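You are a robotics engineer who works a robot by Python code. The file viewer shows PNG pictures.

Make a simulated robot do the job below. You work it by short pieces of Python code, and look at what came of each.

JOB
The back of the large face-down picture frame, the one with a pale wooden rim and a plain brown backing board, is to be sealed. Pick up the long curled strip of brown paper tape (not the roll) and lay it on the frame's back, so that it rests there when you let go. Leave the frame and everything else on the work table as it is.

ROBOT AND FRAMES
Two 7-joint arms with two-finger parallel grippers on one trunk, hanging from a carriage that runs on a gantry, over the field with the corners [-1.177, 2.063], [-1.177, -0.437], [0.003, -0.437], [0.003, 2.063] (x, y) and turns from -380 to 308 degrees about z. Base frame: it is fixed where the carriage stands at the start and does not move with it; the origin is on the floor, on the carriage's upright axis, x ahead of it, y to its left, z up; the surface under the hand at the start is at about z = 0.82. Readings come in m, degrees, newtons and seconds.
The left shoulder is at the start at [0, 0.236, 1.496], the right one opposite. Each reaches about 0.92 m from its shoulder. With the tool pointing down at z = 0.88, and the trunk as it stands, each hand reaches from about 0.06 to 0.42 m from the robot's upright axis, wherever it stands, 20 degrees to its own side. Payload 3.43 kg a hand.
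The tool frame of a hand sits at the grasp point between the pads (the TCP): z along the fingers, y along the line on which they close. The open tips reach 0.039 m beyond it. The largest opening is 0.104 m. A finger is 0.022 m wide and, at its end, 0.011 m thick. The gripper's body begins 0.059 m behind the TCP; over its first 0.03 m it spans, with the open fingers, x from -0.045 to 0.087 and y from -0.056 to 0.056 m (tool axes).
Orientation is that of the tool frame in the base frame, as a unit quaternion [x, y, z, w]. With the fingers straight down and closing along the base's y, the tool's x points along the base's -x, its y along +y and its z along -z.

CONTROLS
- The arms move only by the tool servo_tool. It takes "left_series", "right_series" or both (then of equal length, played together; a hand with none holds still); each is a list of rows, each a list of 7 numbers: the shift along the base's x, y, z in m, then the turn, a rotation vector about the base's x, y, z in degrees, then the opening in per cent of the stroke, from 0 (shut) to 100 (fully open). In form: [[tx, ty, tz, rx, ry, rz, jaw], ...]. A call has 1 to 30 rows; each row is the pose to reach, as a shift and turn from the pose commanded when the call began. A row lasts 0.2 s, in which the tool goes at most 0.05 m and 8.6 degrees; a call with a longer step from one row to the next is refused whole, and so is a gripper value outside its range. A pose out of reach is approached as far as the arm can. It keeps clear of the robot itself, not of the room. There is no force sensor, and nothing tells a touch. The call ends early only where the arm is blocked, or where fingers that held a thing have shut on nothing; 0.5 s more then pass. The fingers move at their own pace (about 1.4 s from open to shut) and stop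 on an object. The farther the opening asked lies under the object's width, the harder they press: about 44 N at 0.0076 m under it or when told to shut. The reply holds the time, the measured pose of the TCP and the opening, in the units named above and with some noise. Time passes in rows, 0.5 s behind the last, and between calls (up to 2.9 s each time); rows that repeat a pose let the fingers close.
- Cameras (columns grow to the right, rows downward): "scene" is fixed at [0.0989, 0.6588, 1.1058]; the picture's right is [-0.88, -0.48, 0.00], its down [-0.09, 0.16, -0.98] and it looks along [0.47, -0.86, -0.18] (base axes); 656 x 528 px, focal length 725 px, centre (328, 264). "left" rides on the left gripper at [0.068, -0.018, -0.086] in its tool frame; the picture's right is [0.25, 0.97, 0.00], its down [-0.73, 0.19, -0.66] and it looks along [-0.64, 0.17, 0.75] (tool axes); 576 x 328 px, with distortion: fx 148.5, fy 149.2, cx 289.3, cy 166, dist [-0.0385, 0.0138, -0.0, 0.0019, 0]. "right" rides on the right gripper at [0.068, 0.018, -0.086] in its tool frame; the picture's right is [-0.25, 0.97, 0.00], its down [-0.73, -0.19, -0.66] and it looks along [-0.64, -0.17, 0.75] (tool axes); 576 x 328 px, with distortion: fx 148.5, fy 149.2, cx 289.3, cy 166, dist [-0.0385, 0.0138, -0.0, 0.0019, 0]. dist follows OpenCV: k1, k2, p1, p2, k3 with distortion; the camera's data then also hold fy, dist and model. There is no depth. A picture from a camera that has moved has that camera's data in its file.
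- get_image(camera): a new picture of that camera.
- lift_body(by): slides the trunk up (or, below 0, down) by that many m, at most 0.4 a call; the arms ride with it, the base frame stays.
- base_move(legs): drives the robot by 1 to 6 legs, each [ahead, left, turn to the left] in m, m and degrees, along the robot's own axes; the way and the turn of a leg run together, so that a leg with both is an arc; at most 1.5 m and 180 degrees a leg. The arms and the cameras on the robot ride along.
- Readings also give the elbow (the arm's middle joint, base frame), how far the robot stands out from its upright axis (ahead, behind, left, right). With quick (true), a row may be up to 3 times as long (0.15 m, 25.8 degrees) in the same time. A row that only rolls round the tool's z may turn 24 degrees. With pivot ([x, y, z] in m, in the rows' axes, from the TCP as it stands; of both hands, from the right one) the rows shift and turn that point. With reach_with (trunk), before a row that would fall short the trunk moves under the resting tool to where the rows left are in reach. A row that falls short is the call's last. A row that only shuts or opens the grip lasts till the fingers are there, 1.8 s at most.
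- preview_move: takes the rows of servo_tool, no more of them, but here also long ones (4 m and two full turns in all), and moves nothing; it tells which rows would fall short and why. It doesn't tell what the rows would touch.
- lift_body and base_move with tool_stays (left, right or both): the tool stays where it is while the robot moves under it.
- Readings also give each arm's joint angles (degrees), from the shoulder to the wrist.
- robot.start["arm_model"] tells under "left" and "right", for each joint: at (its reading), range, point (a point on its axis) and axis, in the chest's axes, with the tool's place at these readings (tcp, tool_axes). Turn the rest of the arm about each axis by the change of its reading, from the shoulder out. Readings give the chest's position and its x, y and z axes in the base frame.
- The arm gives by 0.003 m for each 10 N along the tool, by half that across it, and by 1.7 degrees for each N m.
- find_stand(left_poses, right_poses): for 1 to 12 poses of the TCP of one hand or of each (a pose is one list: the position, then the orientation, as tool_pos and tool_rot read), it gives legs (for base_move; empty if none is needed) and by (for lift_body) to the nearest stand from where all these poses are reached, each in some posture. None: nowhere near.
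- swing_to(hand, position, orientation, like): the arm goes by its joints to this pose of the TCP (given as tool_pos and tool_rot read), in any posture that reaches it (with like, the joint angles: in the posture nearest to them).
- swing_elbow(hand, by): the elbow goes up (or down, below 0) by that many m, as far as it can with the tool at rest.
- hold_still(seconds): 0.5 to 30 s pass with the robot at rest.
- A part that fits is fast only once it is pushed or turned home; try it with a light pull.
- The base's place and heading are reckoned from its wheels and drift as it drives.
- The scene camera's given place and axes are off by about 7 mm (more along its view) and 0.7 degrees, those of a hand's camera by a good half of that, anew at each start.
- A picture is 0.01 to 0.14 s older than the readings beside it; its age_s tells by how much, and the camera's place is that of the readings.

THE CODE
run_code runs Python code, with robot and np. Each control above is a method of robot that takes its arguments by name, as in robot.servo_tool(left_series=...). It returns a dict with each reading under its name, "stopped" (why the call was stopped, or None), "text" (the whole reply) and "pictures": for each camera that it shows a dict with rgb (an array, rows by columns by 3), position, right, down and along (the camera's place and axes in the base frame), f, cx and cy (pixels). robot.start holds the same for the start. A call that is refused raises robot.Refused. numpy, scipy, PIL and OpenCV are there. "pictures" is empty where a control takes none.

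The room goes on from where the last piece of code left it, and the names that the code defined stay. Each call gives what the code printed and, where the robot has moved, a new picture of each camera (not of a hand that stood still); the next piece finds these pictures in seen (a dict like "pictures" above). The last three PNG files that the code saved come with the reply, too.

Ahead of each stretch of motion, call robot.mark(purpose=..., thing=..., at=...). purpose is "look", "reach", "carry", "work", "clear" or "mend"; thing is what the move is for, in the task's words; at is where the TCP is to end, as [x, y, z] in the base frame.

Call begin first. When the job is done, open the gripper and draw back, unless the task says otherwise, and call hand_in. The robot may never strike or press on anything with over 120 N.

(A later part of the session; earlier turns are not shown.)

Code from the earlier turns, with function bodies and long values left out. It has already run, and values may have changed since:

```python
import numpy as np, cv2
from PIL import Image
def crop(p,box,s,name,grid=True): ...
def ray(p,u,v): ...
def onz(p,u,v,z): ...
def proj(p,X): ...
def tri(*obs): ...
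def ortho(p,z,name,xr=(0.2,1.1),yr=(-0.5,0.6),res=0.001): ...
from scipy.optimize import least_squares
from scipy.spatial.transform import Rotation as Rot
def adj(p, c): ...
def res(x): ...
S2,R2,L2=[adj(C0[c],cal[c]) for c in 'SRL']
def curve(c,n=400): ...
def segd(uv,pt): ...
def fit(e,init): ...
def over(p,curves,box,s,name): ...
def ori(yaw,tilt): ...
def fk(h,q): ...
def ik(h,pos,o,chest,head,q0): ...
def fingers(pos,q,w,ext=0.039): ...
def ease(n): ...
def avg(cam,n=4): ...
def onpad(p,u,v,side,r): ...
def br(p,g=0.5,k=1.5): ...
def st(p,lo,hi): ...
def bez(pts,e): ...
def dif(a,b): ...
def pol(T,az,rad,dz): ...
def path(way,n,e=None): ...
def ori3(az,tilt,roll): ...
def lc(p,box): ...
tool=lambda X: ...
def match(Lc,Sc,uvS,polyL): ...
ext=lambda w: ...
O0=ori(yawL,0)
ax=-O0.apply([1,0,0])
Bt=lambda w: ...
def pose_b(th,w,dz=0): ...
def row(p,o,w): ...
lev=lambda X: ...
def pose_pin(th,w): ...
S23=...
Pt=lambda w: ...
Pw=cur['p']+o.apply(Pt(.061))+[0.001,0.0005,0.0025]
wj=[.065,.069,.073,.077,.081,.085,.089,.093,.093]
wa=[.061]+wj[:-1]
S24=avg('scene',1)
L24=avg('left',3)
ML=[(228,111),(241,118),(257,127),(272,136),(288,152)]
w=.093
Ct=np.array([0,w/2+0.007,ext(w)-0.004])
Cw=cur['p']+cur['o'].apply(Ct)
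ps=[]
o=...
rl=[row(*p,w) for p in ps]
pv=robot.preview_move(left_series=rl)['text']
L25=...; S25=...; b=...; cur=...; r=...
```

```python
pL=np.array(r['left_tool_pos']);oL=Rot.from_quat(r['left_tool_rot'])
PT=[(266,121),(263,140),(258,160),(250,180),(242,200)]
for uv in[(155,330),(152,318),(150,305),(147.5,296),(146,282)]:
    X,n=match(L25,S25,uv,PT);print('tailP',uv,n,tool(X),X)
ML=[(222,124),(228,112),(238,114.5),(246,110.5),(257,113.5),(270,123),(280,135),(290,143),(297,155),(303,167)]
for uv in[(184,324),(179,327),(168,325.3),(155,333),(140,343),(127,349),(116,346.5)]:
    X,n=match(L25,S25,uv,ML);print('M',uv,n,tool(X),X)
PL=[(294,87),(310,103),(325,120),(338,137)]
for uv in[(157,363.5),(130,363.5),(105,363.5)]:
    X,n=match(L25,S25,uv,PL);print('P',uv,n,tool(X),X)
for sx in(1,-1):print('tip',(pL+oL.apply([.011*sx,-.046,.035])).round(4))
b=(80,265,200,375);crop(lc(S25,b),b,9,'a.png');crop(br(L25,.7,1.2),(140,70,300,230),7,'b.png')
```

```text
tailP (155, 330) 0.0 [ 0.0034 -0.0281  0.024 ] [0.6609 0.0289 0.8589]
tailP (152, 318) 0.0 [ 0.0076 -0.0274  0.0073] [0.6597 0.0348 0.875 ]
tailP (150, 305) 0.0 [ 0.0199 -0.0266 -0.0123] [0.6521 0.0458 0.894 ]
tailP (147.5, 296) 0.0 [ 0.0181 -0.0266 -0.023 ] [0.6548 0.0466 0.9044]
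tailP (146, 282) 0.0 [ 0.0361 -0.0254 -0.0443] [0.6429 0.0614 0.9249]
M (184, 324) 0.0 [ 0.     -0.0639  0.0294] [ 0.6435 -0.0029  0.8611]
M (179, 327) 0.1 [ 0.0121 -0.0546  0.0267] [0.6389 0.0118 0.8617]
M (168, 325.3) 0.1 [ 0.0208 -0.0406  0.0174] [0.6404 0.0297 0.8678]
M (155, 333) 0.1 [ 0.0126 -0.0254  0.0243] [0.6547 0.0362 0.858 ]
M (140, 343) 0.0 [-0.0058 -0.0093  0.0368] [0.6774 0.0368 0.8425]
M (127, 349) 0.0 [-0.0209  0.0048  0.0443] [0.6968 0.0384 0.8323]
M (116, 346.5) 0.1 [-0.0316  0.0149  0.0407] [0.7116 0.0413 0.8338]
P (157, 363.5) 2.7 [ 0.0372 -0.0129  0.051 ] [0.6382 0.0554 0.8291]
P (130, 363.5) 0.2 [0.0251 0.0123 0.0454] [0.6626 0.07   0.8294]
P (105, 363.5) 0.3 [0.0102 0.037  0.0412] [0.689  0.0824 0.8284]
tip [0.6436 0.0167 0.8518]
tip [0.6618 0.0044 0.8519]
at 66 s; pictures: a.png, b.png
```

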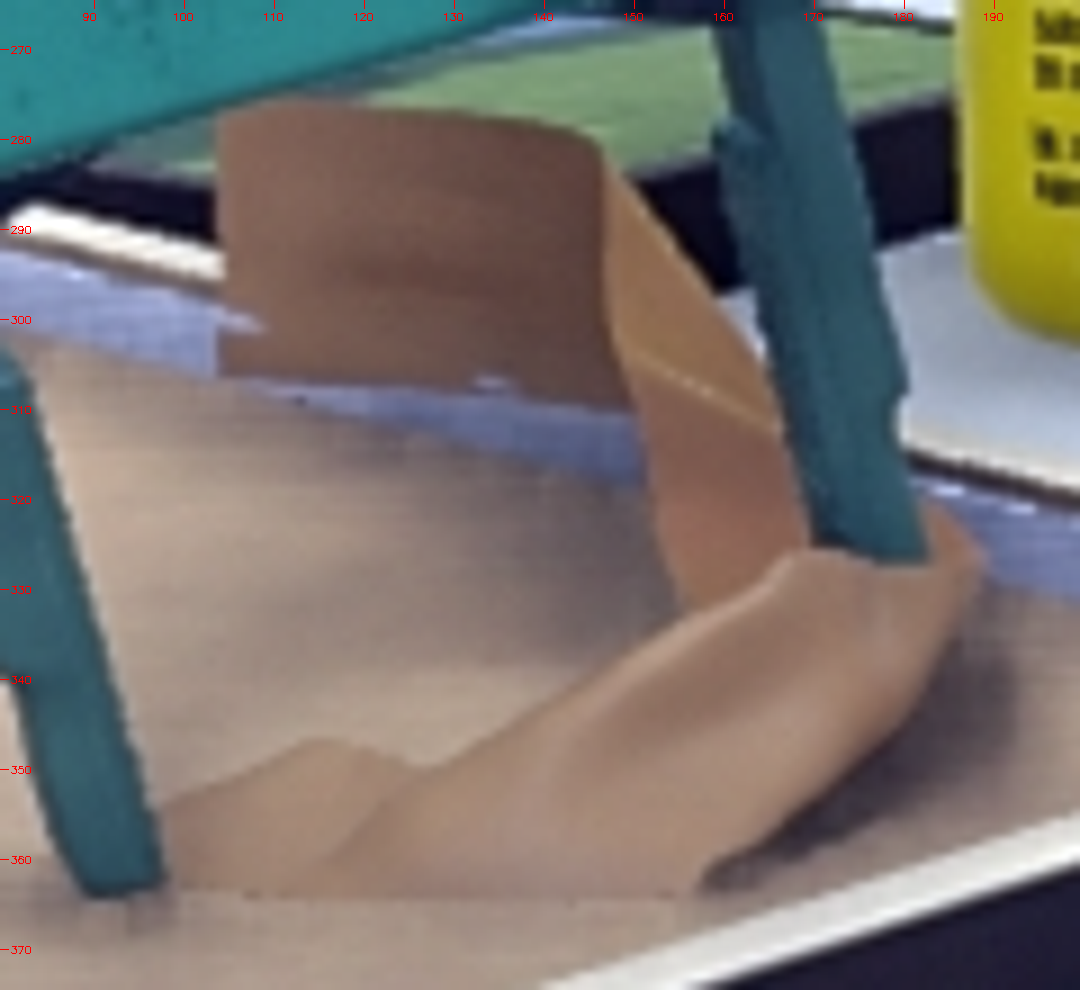

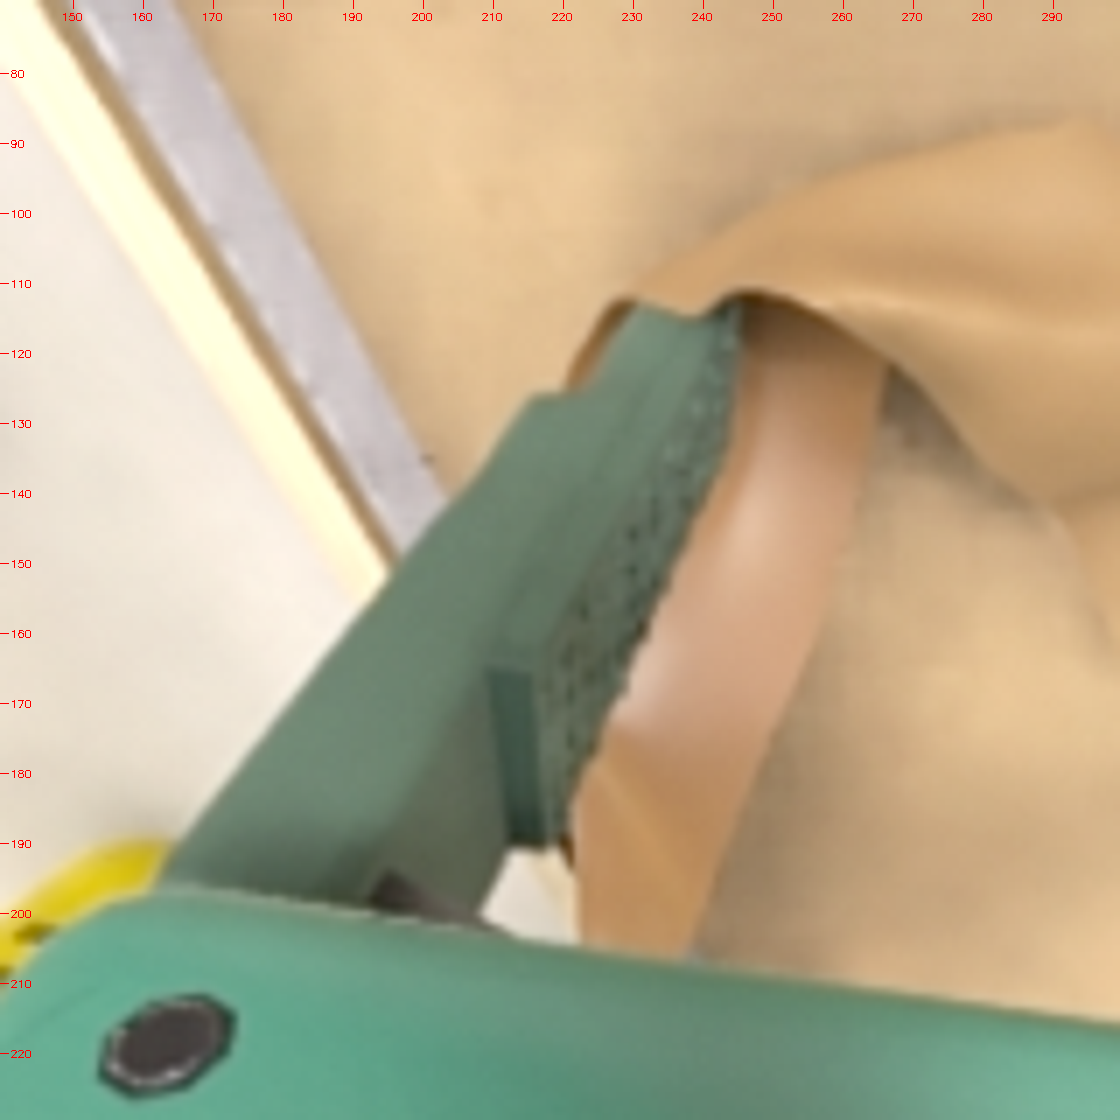

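```python
w=.1038;Ct=np.array([0,w/2+0.007,ext(w)-0.004])
ps=[(cur['p']+[0,0,.0005],cur['o']),(cur['p']+[0,0,.0015],cur['o']),(cur['p']+[0,0,.003],cur['o'])]
Cw=cur['p']+[0,0,.0035]+cur['o'].apply(Ct)
for s in ease(6):
    o=Rot.from_euler('z',14*s,degrees=True)*Rot.from_rotvec(ax*np.radians(-12-3*s))*O0
    ps.append((Cw-o.apply(Ct),o))
rl=[row(*p,w) for p in ps]
for q in rl:q[6]=100
pv=robot.preview_move(left_series=rl)['text'];print(pv)
if pv.startswith('every'):
    robot.mark(purpose='mend',thing='tape strip clinging to a finger',at=ps[-1][0].tolist())
    r=robot.servo_tool(left_series=rl);print(r['stopped'],r['left_tool_pos'],ps[-1][0].round(4),r['left_tool_rot'],r['left_grip_width'],r['left_joint angles'])
    cur=dict(p=ps[-1][0],o=ps[-1][1])
    S26=avg('scene',1);L26=avg('left',3)
    crop(S26,(0,240,300,440),4,'a.png');b=(175,50,365,200);crop(lc(L26,b),b,6,'b.png')
```

```text
every row is in reach
None [0.6933, 0.0529, 0.8812] [0.6935 0.053  0.8808] [0.172, 0.977, -0.127, -0.021] 0.1041 [45.6, 19.0, 12.7, 46.7, 164.0, 99.0, 132.2]
at 69 s; pictures: scene, left, a.png, b.png
```

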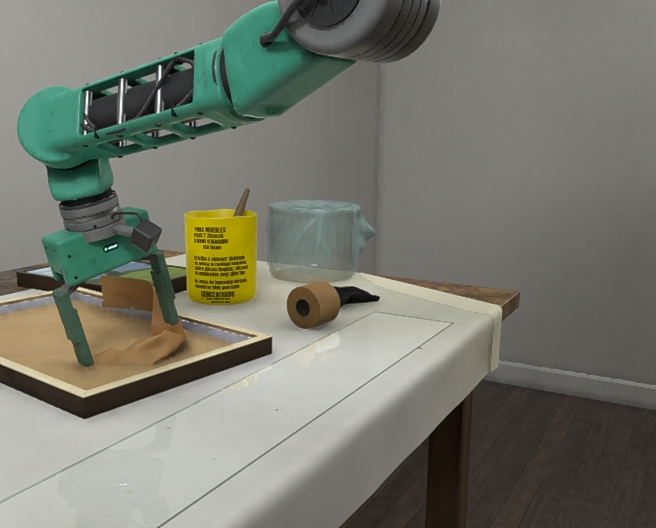

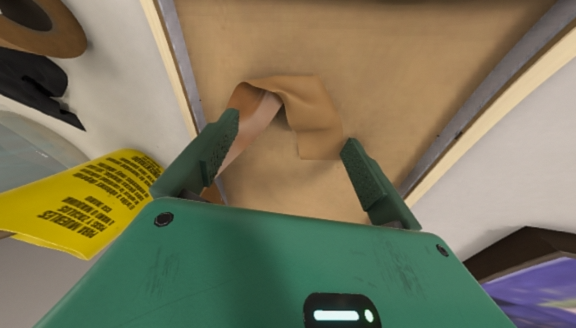

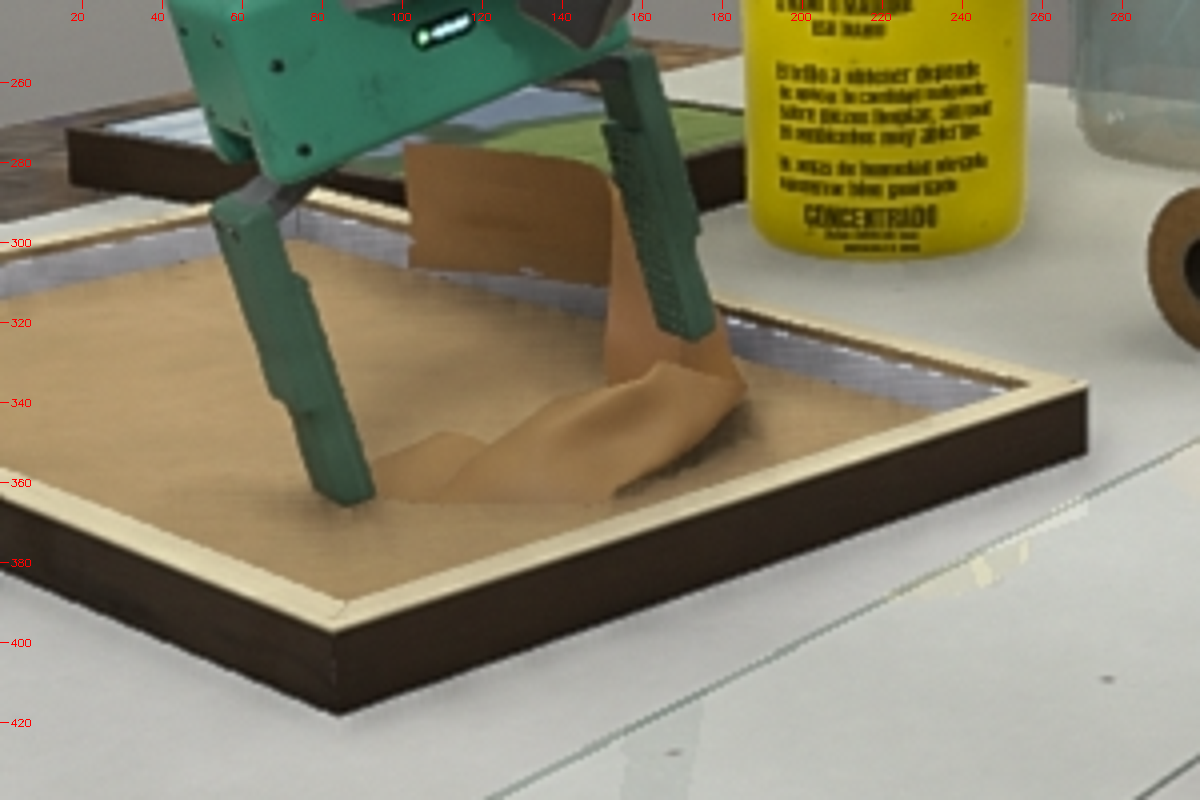

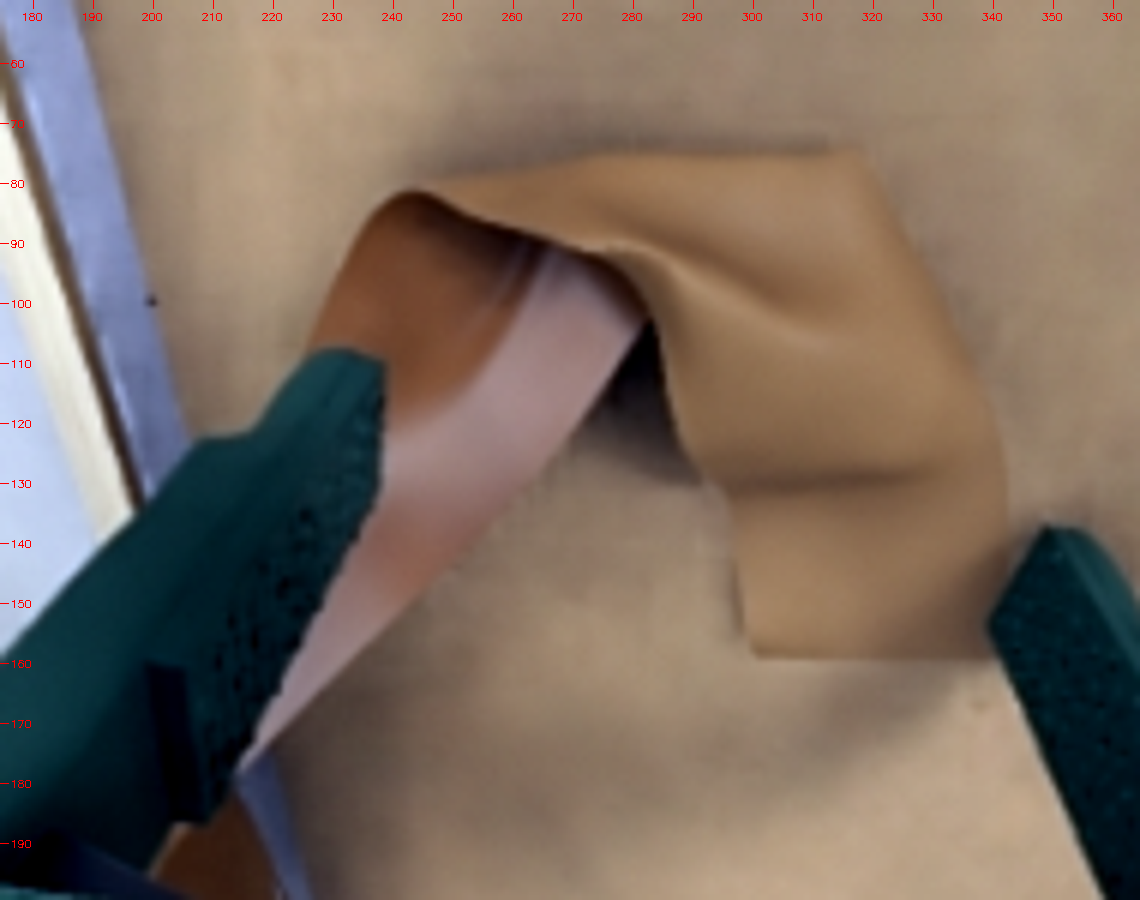

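```python
e=ease(11)
P_=bez([cur['p'],cur['p']+[0,0,.13],[0.64,0.05,1.10]],e)
dv=(ori(-10,0)*cur['o'].inv()).as_rotvec()
ps=[(p,Rot.from_rotvec(dv*s**1.5)*cur['o']) for p,s in zip(P_,e)]
rl=[row(*p,.1) for p in ps]
for q in rl:q[6]=100
pv=robot.preview_move(left_series=rl)['text'];print(pv)
if pv.startswith('every'):
    robot.mark(purpose='clear',thing='long curled strip of brown paper tape',at=[0.64,0.05,1.10])
    r=robot.servo_tool(left_series=rl);print(r['stopped'],r['left_tool_pos'],r['left_tool_rot'],r['left_grip_width'])
    cur=dict(p=ps[-1][0],o=ps[-1][1])
    S27=avg('scene',2);L27=avg('left',5)
    crop(S27,(0,240,300,440),4,'a.png');crop(br(L27,.8,1.1),(110,0,400,215),4,'b.png')
    ortho(L27,0.844,'c.png',xr=(0.5,1.06),yr=(-0.3,0.25),res=0.0006)
```

```text
every row is in reach
None [0.6404, 0.0511, 1.103] [0.09, 0.996, 0.003, 0.002] 0.1041
at 71 s; pictures: scene, left, a.png, b.png, c.png
```

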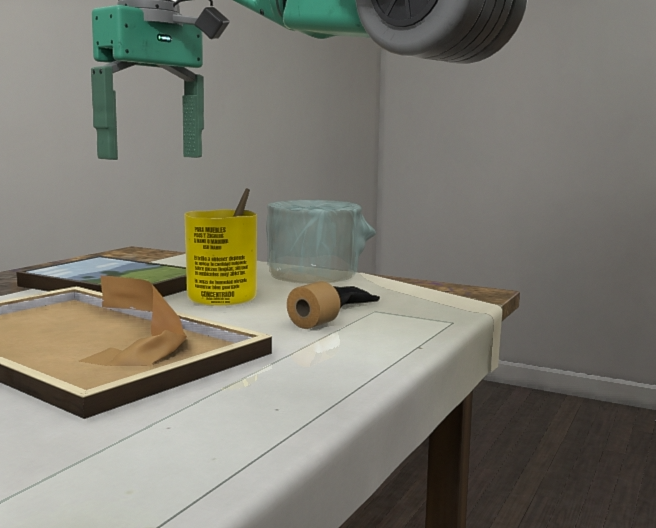

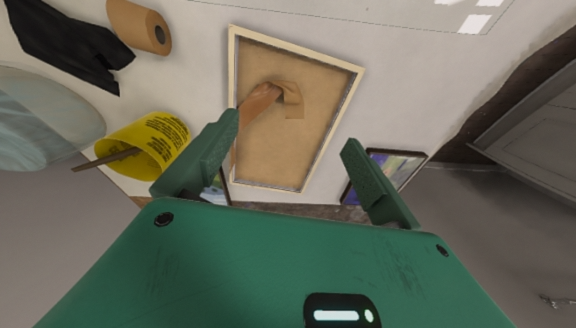

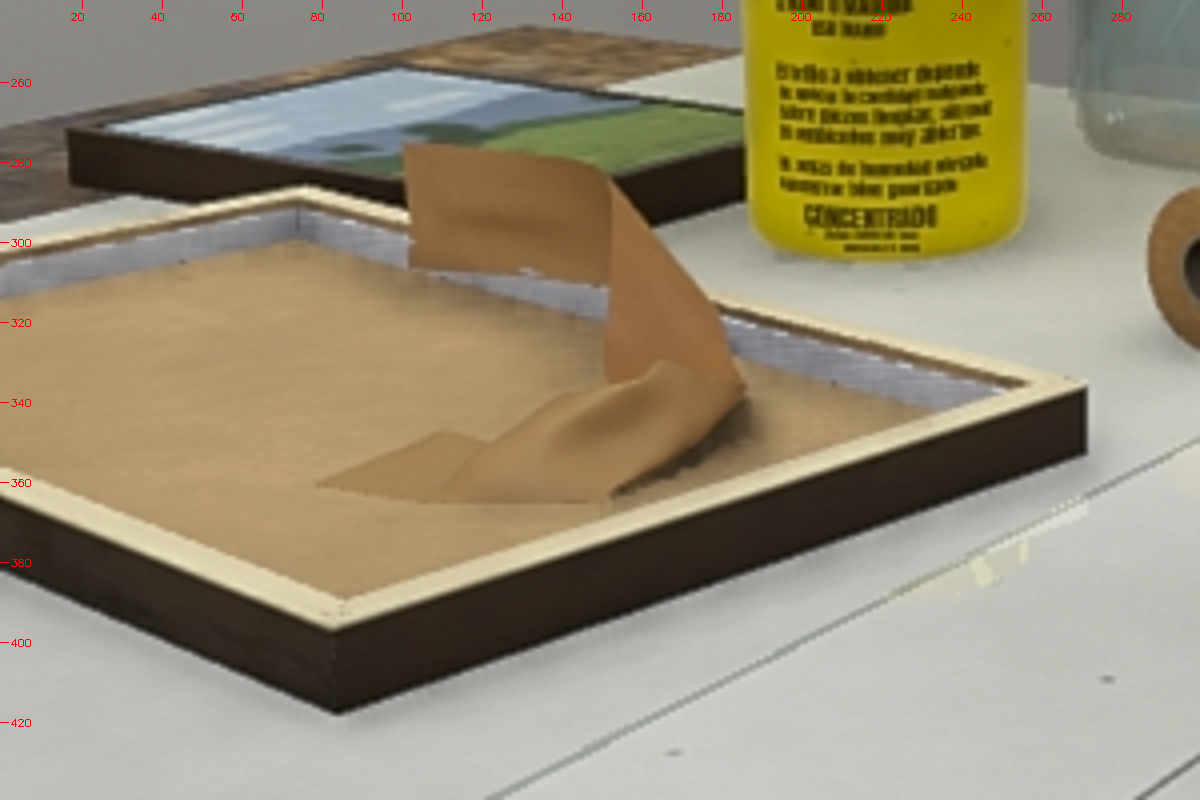

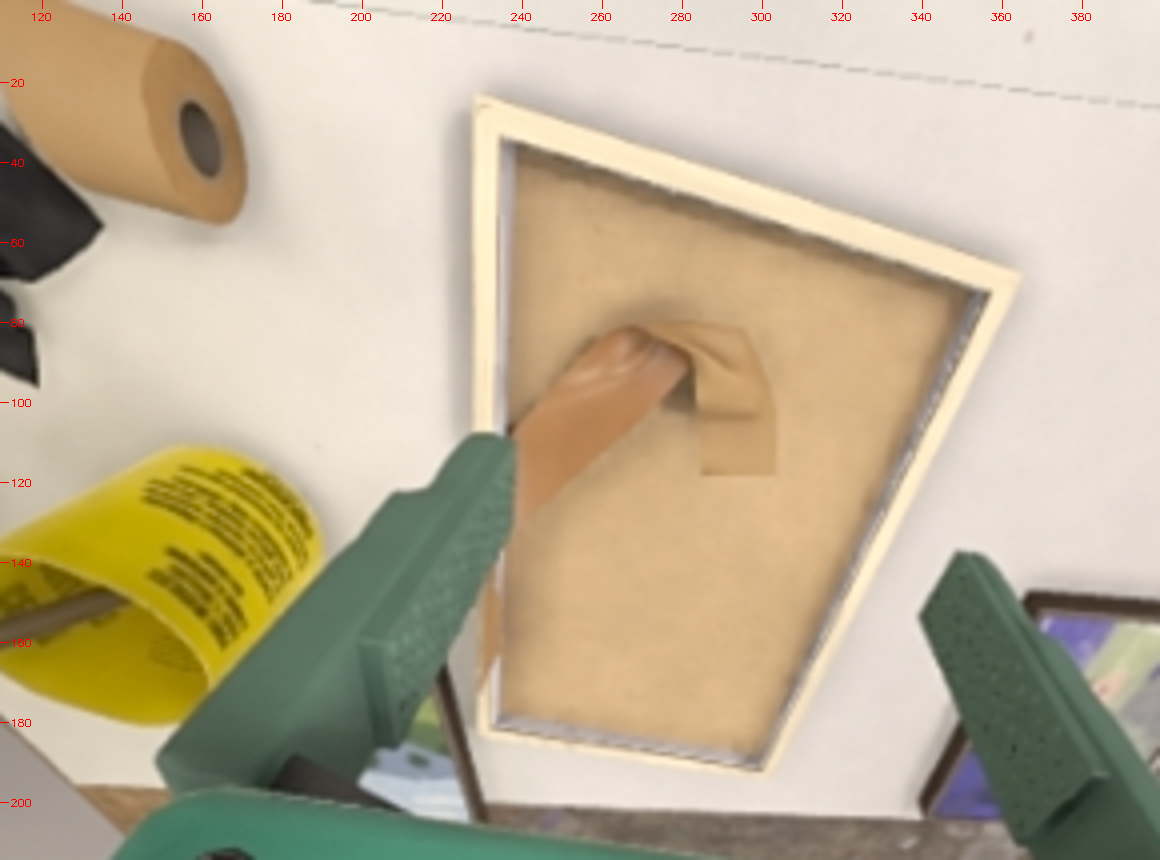

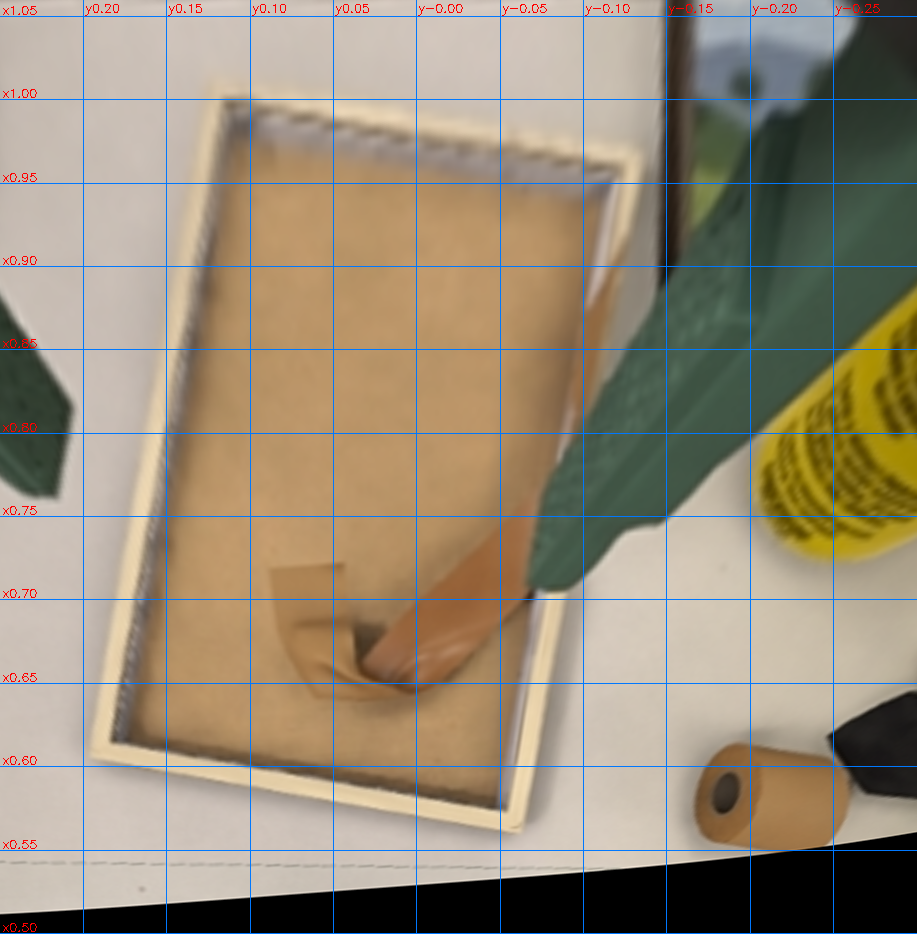

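```python
F2=np.array([0.559,-0.065]);F3=np.array([0.966,-0.136]);u=(F3-F2)/np.linalg.norm(F3-F2);v=np.array([-u[1],u[0]])
fr=lambda X:np.round([(X[:2]-F2)@u,(X[:2]-F2)@v,X[2]],4)
# re-register the hand camera on the frame's rim corners
cs3=np.array([[*onz(S27,271,336.3,.844)],[*onz(S27,83.3,397,.844)],[*onz(S27,76,285.5,.844)]]);cs3=np.vstack([cs3,cs3[1]+cs3[2]-cs3[0]])
uvs=np.array([(228.3,23),(365,67.5),(229.3,182.5),(302,193)])
so=least_squares(lambda c:np.r_[(proj(adj(L27,c),cs3)-uvs).ravel(),c[:3]/.005,c[3:]/.01],np.zeros(6),x_scale=.01);Lr=adj(L27,so.x);print(so.fun.round(1))
for n,a,b in[('end top',(229,173),(100.7,275)),('end bottom',(235,164),(102,306))]:
    X,e=tri((Lr,*a),(S27,*b));print(n,fr(X),e)
PT=[(282,92),(262,111),(239,133),(232,143),(229,155),(229,173)]
for uv in[(115,275.5),(130,277),(141,278.5),(151,284),(152,300),(151,320)]:
    X,n=match(Lr,S27,uv,PT);print('upper edge',uv,n,fr(X))
MT=[(267,81),(255,88),(237,107),(226,121)]
for uv in[(184,332),(181,322),(177,313)]:
    X,n=match(Lr,S27,uv,MT);print('lower edge',uv,n,fr(X))
Image.fromarray(dif(S2,S27)).resize((1312,1056)).save('a.png')
crop(br(L27,.8,1.1),(205,70,315,195),8,'b.png')
```

```text
[ 0.4  0.   0.1 -0.7 -0.   0.2 -0.8  0.9  0.1 -0.2 -1.  -0.4 -0.2  0.2]
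end top [0.3341 0.0081 0.8737] [array([0.1, 0.1]), array([0.2, 0.1])]
end bottom [0.3336 0.0121 0.8282] [array([-0.5, -0.7]), array([-1.9, -0.7])]
upper edge (115, 275.5) 0.3 [0.2976 0.0099 0.8786]
upper edge (130, 277) 0.1 [0.2593 0.0118 0.882 ]
upper edge (141, 278.5) 0.0 [0.2267 0.0181 0.8856]
upper edge (151, 284) 0.0 [0.1824 0.0363 0.8875]
upper edge (152, 300) 0.0 [0.1455 0.0647 0.8769]
upper edge (151, 320) 0.1 [0.1236 0.0843 0.8586]
lower edge (184, 332) 0.0 [0.0735 0.0751 0.8508]
lower edge (181, 322) 0.0 [0.1467 0.0169 0.8377]
lower edge (177, 313) 0.0 [ 0.1763 -0.0018  0.8412]
at 71 s; pictures: a.png, b.png
```

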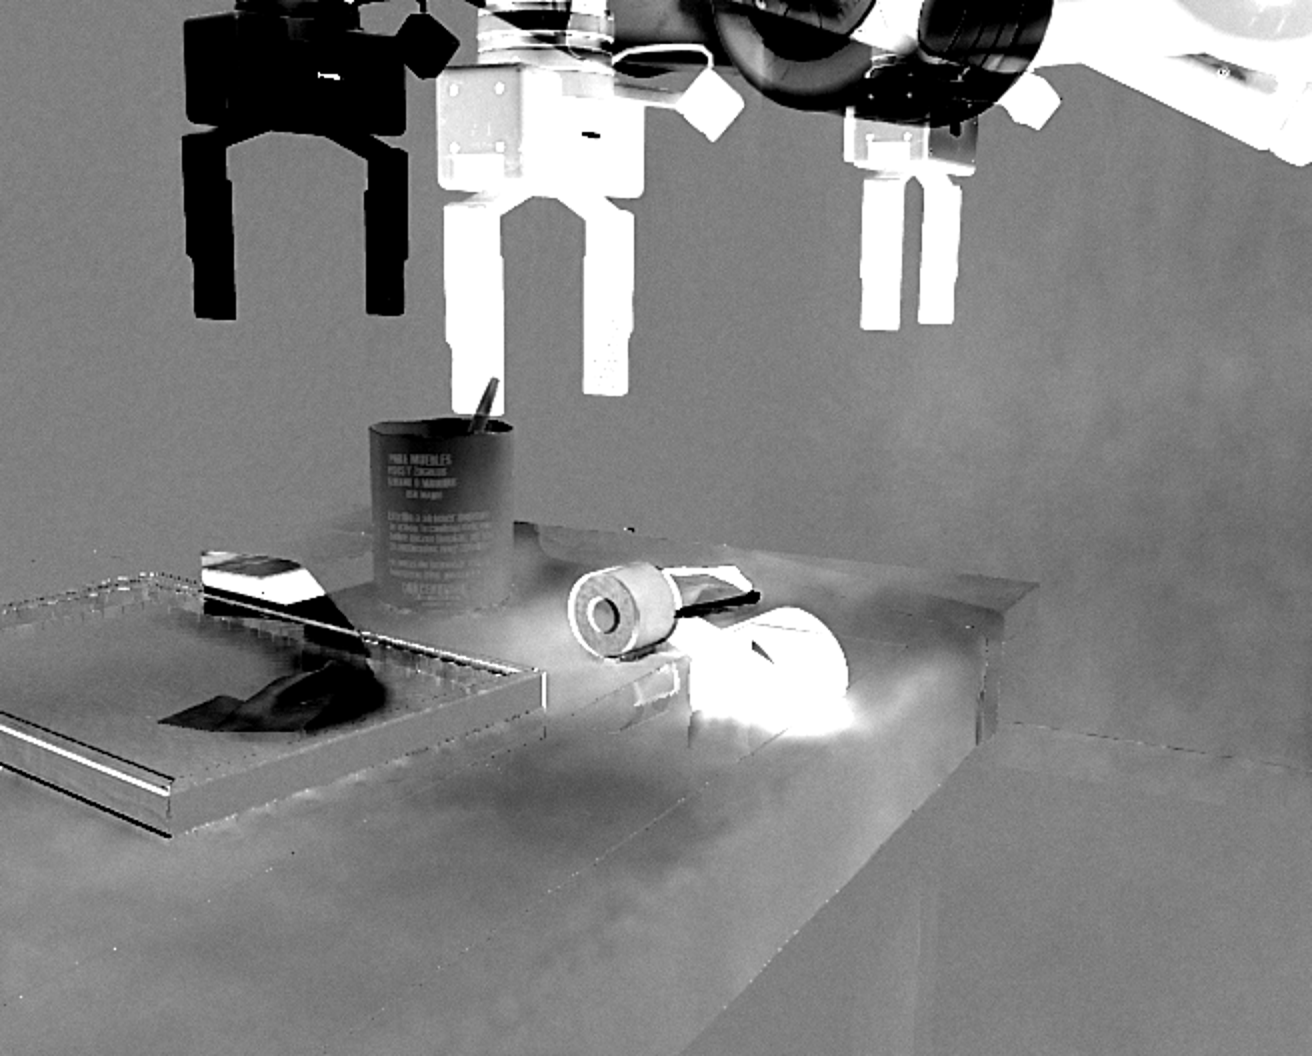

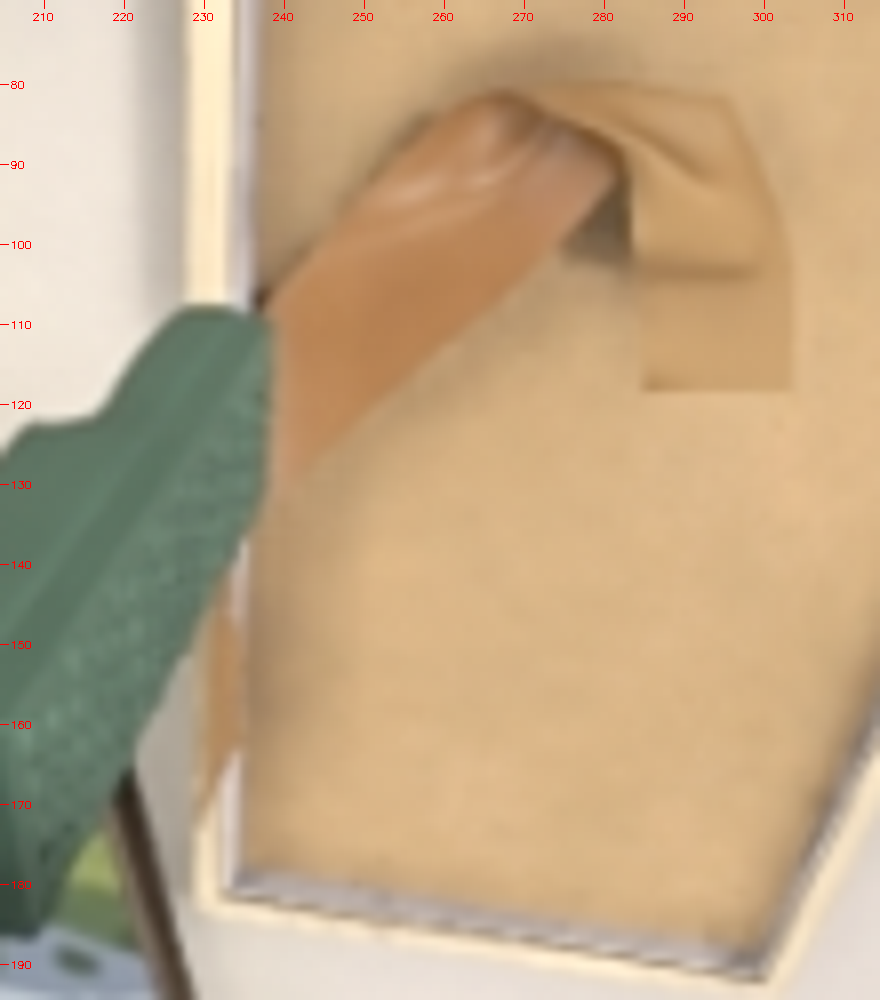

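```python
robot.mark(purpose='clear',thing='right hand, empty',at=r['right_tool_pos'])
r=robot.servo_tool(right_series=[[0,0,0,0,0,0,100]]);print(r['stopped'],r['right_grip_width'],r['left_grip_width'],r['t'])
S28=avg('scene',2)
print(np.abs(dif(S27,S28).astype(int)-128)[265:420,0:400].max()/4)
```

```text
None 0.1042 0.1041 72.6
12.5
at 73 s; pictures: scene, right
```

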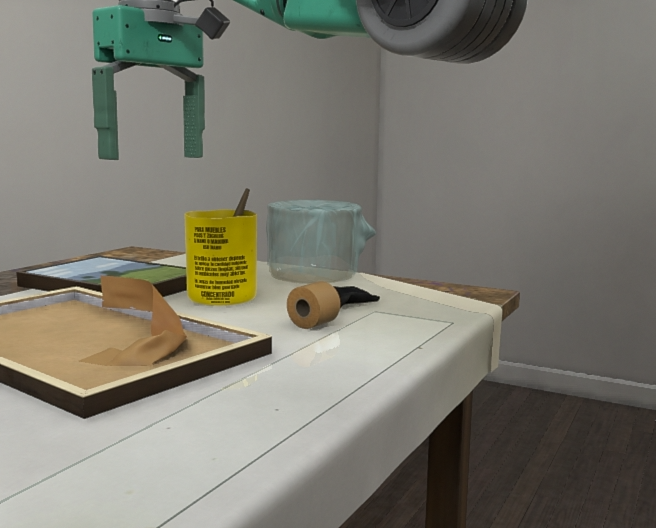

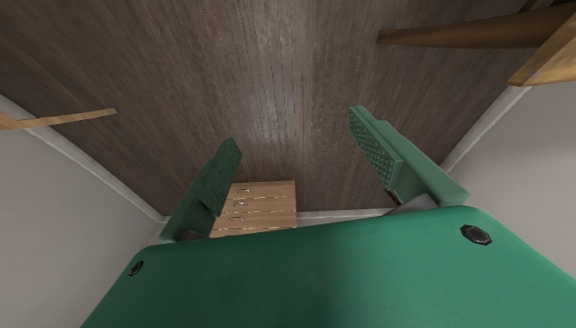

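Request:
hand_in()

```text
Handed in.
```

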